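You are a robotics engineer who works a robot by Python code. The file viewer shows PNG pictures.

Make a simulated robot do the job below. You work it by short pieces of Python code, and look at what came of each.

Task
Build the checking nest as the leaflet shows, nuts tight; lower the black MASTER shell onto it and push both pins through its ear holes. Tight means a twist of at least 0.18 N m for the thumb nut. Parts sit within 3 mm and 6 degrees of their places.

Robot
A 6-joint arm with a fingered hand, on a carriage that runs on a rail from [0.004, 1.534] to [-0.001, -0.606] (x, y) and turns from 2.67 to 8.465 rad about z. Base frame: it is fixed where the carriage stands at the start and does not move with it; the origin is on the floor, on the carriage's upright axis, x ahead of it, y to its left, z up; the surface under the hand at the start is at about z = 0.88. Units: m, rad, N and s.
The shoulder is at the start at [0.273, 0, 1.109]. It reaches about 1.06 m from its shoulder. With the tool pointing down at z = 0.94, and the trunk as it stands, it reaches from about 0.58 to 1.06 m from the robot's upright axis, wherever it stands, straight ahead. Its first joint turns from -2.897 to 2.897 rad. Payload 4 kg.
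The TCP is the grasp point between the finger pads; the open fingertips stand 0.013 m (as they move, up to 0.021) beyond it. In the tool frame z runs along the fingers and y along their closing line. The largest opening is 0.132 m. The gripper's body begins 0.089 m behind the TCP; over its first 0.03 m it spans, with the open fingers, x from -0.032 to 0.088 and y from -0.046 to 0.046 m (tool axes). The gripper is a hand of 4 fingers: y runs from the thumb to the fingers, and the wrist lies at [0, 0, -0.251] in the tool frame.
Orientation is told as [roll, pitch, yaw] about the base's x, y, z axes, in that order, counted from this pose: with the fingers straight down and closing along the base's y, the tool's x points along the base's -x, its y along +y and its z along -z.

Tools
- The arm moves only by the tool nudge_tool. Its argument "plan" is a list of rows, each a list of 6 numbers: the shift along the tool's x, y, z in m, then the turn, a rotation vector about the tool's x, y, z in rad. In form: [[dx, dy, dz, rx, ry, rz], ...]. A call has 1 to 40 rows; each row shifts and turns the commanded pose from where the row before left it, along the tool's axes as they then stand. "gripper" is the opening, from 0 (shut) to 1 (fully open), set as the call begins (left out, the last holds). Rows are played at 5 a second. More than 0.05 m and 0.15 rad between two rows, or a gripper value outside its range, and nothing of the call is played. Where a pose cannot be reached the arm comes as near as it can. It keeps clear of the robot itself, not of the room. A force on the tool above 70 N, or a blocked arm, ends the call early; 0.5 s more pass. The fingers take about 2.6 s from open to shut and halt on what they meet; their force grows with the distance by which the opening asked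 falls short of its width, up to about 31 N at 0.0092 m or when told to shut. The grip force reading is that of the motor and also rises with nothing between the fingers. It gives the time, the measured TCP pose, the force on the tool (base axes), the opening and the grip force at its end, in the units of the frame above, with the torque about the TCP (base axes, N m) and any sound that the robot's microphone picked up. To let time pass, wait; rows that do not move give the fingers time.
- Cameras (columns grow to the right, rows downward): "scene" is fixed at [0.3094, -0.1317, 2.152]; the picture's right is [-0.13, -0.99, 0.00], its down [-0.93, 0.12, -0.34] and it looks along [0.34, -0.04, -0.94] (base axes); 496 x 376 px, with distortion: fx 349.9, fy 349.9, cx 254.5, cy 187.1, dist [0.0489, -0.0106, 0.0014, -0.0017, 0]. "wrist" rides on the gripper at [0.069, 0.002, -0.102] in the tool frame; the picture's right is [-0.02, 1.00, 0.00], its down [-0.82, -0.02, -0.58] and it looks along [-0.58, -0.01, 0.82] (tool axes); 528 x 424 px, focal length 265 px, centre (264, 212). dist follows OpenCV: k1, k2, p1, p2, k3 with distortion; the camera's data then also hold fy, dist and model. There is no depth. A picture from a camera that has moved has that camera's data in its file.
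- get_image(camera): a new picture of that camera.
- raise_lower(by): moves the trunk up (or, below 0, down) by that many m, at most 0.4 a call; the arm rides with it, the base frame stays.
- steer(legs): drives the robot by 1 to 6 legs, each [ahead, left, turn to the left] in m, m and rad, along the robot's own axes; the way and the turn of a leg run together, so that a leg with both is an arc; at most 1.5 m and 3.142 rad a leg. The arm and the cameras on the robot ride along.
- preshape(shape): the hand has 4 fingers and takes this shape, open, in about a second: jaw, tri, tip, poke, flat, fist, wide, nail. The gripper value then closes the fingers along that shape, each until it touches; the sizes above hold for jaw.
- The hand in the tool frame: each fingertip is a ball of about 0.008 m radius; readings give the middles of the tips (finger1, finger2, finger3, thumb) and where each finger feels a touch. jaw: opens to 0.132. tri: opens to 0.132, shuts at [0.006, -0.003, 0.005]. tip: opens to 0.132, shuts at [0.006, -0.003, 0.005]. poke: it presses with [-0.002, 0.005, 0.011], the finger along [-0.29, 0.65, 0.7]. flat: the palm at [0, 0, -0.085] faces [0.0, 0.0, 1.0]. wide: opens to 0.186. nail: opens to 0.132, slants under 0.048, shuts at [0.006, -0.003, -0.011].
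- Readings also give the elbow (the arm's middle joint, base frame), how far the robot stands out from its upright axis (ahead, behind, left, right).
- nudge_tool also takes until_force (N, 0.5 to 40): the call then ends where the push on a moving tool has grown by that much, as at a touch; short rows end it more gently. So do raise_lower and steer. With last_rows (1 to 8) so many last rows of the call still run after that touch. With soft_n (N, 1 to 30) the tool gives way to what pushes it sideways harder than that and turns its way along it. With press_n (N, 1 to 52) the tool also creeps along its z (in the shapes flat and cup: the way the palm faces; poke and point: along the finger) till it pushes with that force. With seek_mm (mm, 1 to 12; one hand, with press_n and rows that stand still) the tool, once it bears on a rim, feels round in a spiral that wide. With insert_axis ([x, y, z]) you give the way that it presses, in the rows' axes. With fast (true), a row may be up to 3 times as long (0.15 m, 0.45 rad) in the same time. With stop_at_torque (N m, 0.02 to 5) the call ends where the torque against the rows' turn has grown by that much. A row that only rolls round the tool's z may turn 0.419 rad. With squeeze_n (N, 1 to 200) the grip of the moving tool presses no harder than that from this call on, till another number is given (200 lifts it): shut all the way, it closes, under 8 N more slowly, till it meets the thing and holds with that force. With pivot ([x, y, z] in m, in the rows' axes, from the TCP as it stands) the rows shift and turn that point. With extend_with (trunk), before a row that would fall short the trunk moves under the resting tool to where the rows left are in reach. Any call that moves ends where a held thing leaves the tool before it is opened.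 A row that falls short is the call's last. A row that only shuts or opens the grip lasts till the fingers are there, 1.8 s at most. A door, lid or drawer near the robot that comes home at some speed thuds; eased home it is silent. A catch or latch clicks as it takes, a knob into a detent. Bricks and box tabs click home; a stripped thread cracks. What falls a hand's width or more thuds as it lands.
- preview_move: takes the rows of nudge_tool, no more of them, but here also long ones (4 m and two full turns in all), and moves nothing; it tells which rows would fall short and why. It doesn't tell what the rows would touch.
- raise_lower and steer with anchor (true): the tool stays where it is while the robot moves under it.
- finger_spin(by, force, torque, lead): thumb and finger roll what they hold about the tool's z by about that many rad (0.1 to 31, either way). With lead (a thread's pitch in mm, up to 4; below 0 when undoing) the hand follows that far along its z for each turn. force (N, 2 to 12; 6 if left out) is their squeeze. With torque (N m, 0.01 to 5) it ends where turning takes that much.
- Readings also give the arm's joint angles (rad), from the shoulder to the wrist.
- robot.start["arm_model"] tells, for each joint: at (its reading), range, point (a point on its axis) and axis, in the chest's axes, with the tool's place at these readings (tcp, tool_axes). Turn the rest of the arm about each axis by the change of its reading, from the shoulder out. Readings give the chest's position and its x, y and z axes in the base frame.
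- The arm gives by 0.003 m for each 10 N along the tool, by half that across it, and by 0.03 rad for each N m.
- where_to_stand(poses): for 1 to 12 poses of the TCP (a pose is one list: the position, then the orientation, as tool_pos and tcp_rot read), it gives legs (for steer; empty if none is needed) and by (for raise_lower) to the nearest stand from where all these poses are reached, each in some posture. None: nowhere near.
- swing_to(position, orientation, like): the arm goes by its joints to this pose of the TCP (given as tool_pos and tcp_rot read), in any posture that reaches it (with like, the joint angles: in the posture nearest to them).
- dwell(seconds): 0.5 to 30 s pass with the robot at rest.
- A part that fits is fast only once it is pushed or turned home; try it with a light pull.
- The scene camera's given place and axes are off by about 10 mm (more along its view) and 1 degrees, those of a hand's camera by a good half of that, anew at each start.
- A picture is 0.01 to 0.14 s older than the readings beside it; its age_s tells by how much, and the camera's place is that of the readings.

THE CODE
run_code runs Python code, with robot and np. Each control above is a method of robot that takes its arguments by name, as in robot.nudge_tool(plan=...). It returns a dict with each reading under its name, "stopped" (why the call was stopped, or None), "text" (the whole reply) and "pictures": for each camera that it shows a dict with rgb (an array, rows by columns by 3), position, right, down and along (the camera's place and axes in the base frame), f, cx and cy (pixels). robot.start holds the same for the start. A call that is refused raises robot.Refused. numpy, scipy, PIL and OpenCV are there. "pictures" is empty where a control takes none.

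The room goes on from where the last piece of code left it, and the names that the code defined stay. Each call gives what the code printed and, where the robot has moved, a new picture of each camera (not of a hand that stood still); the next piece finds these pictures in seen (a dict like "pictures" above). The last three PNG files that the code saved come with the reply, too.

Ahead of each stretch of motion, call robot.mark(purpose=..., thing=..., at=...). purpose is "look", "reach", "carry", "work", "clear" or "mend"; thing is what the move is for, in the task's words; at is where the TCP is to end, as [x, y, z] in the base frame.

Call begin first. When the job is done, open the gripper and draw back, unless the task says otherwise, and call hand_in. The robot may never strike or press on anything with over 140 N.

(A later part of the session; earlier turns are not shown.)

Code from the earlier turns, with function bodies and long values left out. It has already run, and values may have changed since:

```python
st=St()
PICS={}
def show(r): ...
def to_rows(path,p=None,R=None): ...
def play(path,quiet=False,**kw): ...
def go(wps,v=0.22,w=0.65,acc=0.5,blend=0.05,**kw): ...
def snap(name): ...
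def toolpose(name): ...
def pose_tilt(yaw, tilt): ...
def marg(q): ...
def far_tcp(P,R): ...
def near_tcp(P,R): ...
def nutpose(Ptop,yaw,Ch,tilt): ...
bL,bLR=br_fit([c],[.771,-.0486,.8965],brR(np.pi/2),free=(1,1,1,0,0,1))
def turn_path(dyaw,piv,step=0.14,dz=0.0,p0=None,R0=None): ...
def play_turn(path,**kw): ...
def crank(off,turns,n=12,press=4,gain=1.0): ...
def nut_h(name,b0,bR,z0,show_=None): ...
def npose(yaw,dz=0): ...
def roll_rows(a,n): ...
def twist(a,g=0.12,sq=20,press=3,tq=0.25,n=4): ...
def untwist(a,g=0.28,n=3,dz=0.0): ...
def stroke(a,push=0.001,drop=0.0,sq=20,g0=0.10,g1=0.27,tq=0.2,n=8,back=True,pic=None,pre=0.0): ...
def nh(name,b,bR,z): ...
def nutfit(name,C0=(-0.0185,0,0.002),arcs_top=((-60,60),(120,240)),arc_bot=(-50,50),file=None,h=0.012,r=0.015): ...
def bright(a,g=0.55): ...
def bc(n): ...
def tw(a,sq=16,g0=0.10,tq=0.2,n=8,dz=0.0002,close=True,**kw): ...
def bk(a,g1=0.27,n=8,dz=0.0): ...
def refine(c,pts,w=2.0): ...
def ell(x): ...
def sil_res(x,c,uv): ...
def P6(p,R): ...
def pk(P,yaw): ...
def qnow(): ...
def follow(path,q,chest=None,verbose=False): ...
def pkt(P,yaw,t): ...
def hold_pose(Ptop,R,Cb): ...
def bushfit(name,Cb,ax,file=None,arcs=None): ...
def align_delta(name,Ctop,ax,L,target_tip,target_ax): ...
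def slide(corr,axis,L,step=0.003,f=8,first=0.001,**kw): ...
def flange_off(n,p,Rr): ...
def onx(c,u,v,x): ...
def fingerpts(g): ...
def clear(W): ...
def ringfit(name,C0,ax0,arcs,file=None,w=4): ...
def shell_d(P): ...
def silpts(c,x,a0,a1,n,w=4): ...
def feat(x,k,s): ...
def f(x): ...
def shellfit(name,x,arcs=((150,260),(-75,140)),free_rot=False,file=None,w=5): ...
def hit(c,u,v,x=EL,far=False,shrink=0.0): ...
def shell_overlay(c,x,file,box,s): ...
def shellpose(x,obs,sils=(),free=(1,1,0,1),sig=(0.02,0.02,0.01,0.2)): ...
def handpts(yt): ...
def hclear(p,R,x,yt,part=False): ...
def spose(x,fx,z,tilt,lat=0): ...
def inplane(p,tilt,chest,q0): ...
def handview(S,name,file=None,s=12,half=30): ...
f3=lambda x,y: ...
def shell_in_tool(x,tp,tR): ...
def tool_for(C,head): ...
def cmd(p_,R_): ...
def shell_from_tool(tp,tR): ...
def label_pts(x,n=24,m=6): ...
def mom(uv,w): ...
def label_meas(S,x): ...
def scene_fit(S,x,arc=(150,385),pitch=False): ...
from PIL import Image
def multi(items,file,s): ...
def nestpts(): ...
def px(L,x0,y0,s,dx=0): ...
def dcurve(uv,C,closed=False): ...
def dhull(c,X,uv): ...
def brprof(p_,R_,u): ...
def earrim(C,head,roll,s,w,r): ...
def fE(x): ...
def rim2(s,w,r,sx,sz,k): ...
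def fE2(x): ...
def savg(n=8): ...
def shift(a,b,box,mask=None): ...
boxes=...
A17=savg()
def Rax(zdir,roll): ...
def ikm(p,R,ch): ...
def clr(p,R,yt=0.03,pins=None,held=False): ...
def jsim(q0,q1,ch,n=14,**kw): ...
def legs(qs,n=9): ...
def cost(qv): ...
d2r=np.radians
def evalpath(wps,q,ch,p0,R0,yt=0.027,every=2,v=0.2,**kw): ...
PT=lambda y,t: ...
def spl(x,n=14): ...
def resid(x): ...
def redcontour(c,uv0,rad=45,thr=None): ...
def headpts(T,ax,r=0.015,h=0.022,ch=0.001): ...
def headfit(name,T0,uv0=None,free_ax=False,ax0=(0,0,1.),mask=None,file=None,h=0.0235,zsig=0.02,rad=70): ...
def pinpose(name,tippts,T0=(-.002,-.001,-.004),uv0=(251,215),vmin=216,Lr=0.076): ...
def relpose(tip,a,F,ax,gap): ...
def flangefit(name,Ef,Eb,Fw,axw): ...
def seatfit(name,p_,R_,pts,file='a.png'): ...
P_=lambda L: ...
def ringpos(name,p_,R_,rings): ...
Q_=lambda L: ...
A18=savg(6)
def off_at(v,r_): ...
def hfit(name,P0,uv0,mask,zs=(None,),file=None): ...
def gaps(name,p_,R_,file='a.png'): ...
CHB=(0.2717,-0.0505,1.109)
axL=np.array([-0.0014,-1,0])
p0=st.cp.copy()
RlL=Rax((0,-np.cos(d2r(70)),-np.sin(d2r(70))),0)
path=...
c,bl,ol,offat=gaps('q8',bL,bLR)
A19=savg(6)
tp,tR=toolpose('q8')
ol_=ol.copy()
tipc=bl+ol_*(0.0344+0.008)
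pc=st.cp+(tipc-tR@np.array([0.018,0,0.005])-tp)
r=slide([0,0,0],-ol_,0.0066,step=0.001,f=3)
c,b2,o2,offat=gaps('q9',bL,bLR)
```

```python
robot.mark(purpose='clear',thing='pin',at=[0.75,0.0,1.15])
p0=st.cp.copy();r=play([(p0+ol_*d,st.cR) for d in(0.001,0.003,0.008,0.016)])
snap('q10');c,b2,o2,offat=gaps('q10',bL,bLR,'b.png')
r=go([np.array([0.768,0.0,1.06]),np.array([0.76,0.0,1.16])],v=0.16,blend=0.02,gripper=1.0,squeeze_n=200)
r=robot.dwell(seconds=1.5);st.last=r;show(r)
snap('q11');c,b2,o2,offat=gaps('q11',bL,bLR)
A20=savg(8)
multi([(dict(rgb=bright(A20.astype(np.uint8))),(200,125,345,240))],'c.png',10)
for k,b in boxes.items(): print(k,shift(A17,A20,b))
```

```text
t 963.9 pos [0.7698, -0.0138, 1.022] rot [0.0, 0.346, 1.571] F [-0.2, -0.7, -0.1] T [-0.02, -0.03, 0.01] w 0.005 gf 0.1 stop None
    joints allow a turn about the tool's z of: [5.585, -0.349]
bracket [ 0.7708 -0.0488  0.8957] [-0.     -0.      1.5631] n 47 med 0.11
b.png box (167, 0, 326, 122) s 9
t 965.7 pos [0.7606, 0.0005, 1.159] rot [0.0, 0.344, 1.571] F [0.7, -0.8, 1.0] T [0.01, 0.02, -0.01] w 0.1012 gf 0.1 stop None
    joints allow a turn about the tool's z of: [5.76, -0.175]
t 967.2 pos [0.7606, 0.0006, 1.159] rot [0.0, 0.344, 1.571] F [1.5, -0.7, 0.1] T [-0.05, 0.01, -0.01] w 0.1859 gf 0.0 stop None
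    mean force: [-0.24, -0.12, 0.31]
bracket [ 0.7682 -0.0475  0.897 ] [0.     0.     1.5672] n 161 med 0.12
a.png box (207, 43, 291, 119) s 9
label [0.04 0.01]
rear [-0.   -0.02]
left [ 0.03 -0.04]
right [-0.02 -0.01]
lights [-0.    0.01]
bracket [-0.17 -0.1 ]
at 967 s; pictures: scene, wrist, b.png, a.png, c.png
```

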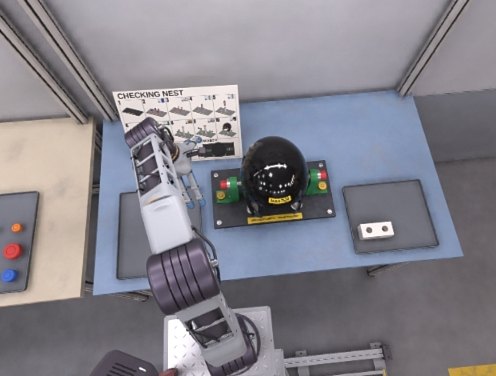

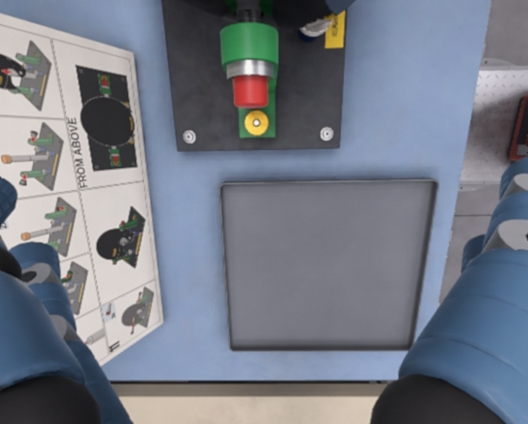

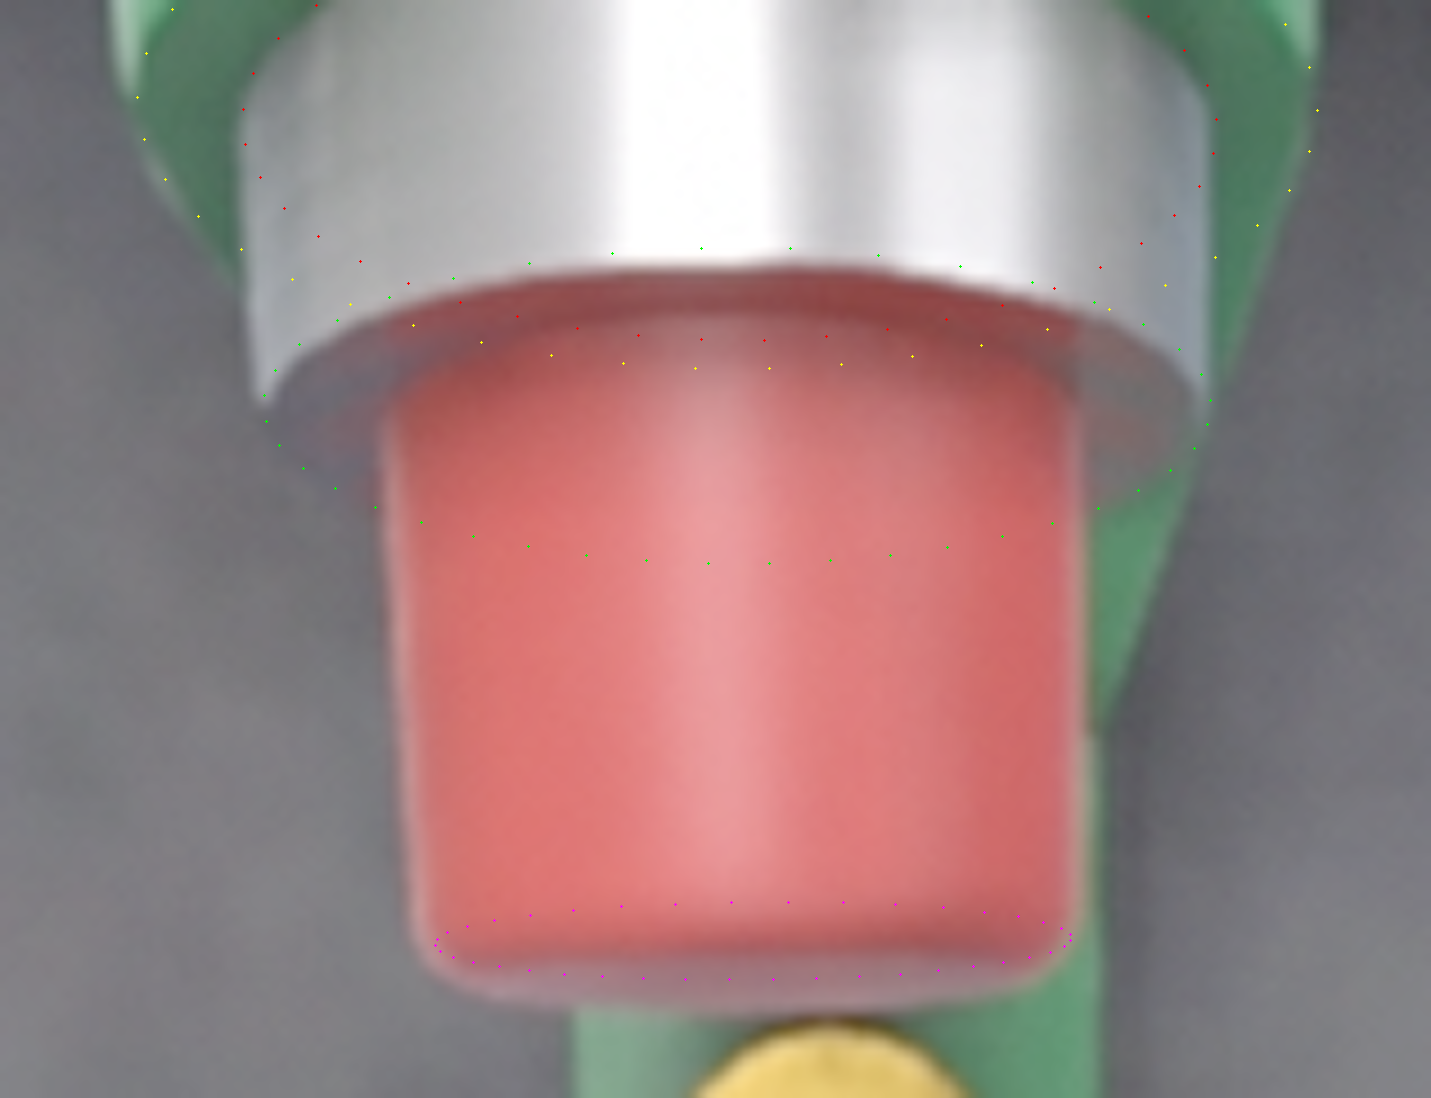

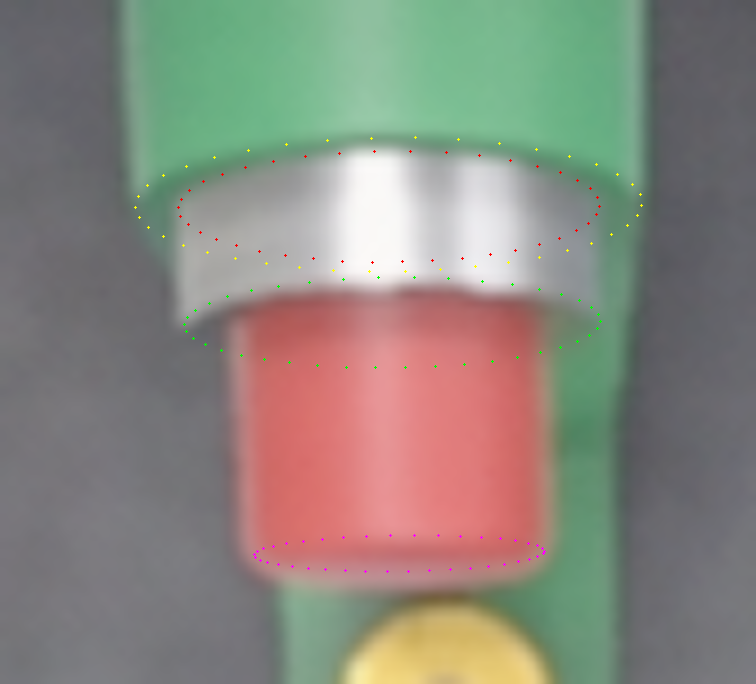

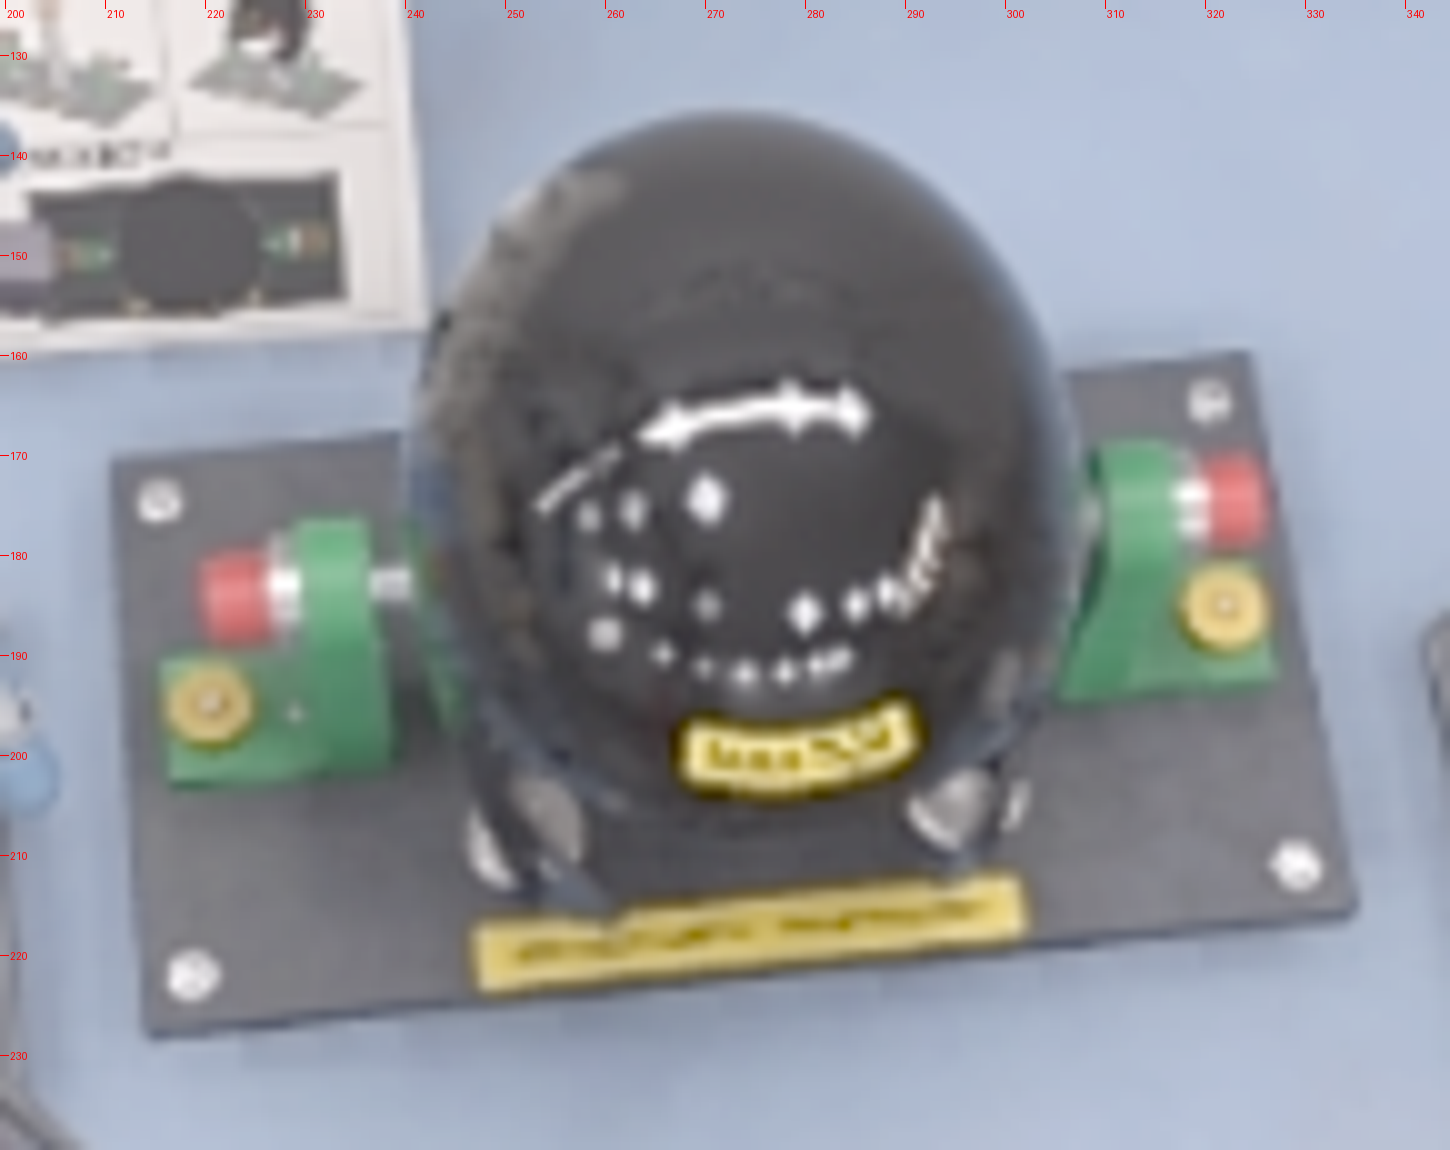

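```python
for nm,A in(('bush home, no pin',A17),('out',A18),('now',A20)): print(nm,A[173:175,315:329,1].mean(0).round(0),A[175,320:329,0].round(0))
multi([(dict(rgb=bright(A.astype(np.uint8))),(305,163,332,190)) for A in(A17,A18,A20)],'a.png',20)
Image.fromarray(PICS['q9']['rgb']).crop((0,50,100,250)).rotate(-90,expand=True).resize((1400,700),Image.BICUBIC).save('b.png')
g=robot.get_image(camera='scene');Image.fromarray(g['pictures']['scene']['rgb']).resize((1488,1128),Image.LANCZOS).save('c.png')
```

```text
bush home, no pin [146. 147. 179. 223. 228. 182.  78.  64.  67.  68.  68.  66.  73. 121.] [168.  76.  65.  66.  67.  68.  65.  64. 104.]
out [144. 141. 143. 196. 218. 206. 141.  74.  68.  68.  70.  70.  56. 108.] [187. 178. 167. 185. 191. 186. 161.  90.  99.]
now [149. 149. 182. 225. 226. 179.  96.  84.  85.  89.  88.  64.  68. 120.] [211. 190. 206. 214. 211. 191. 126.  82. 109.]
at 967 s; pictures: a.png, b.png, c.png
```

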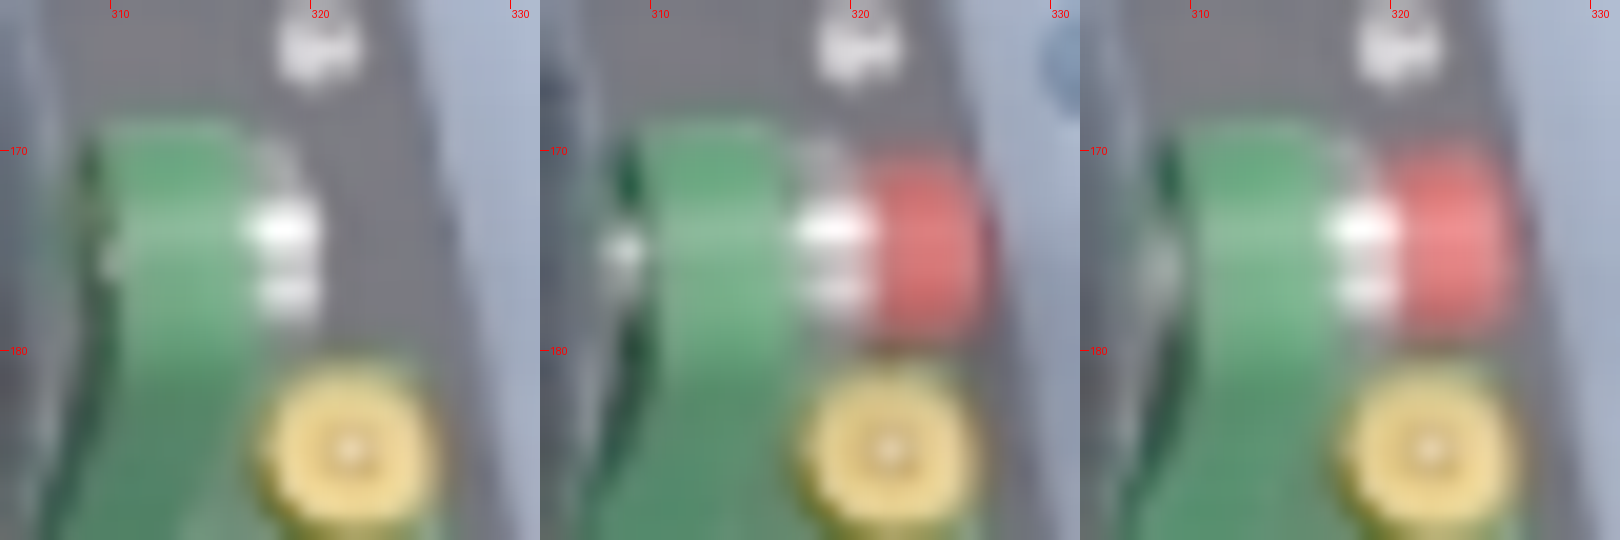

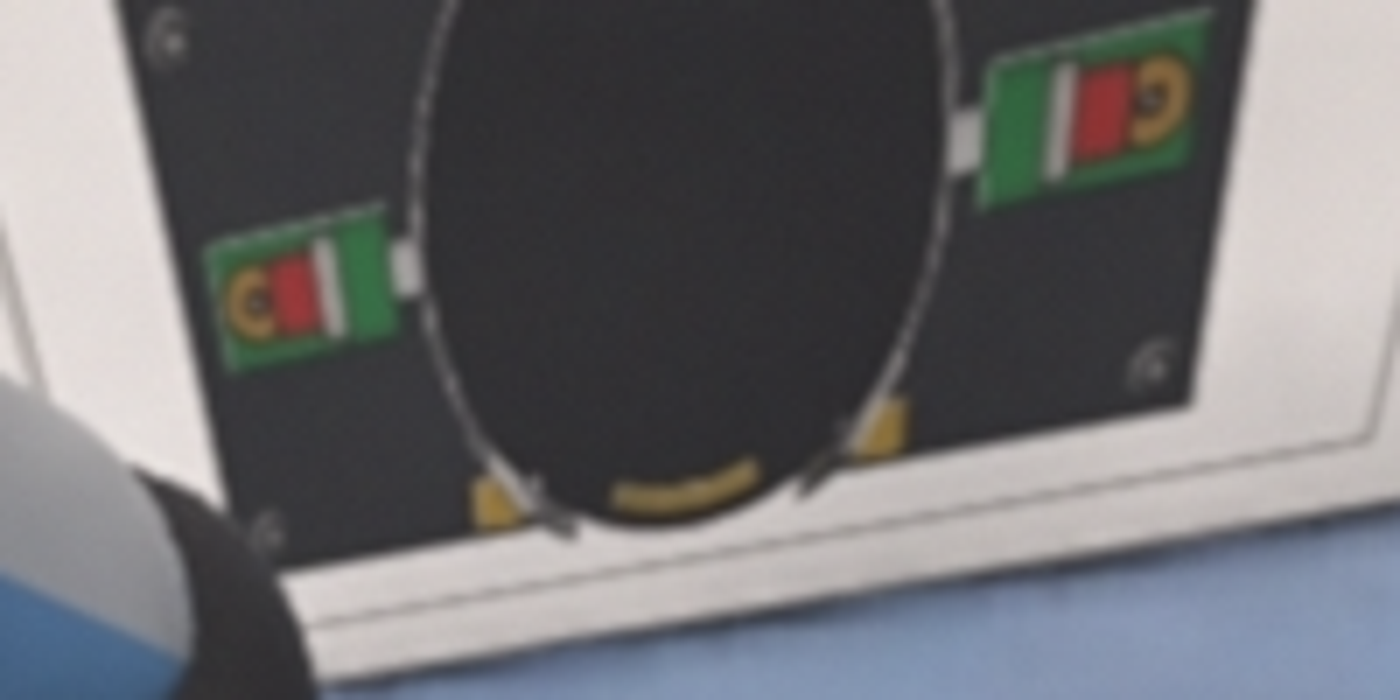

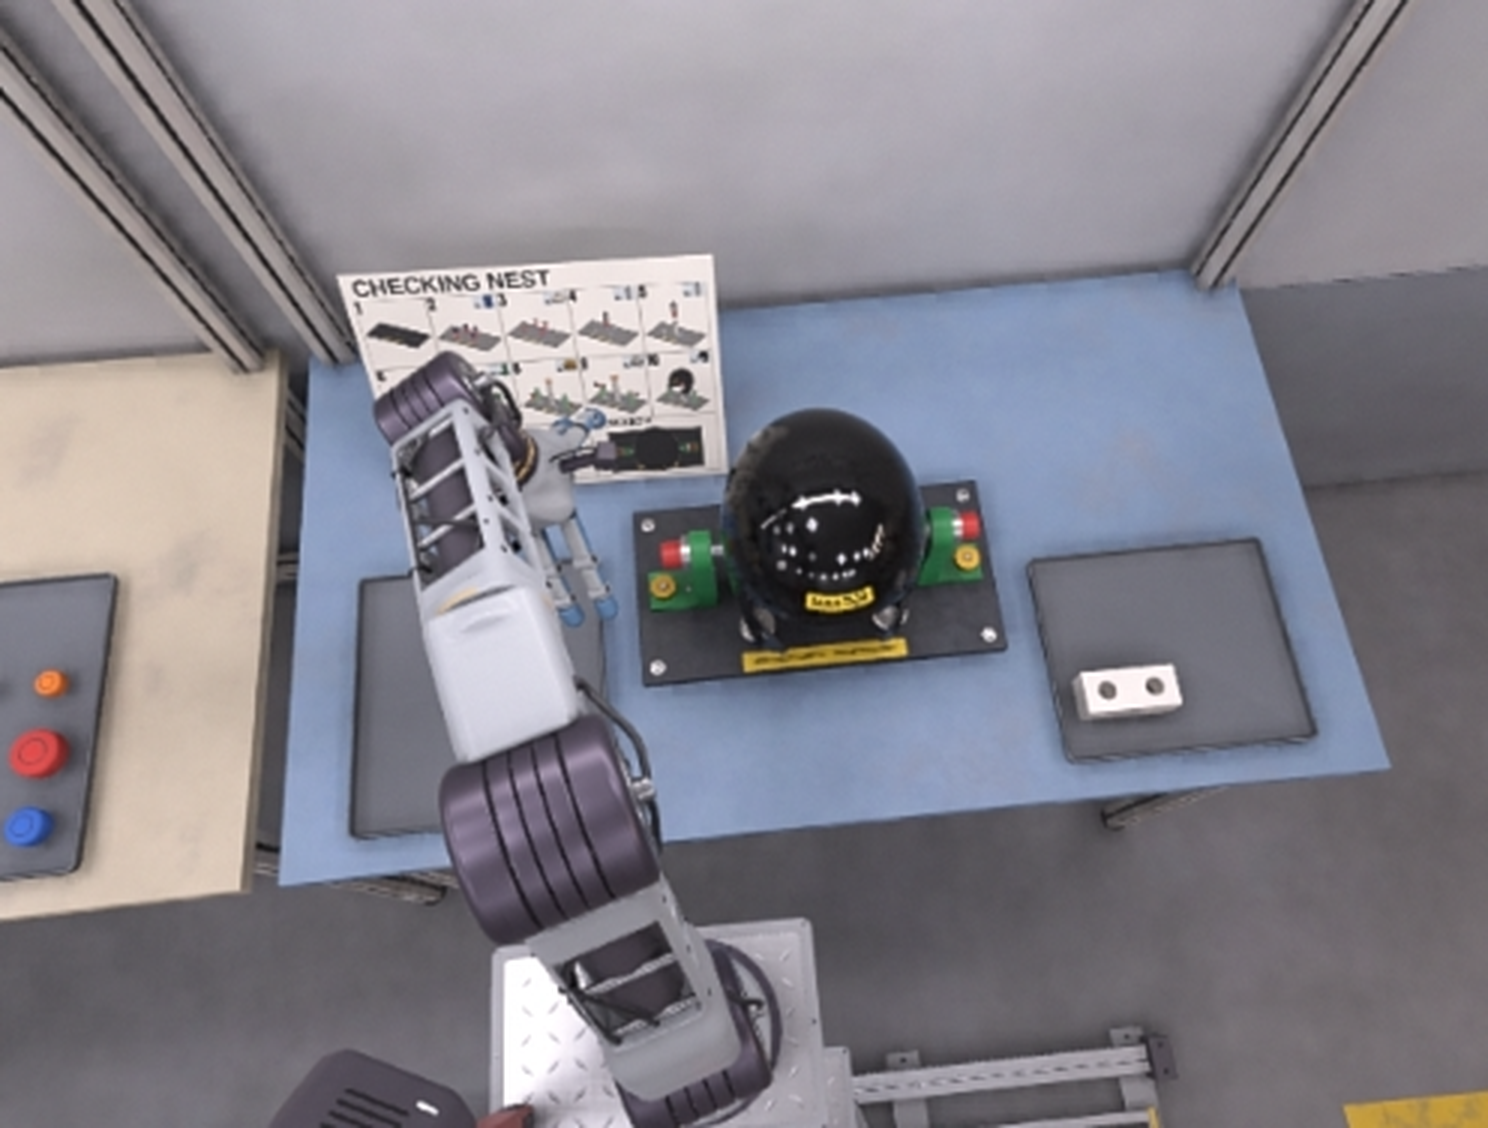

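Request:
hand_in()

```text
Handed in.
```

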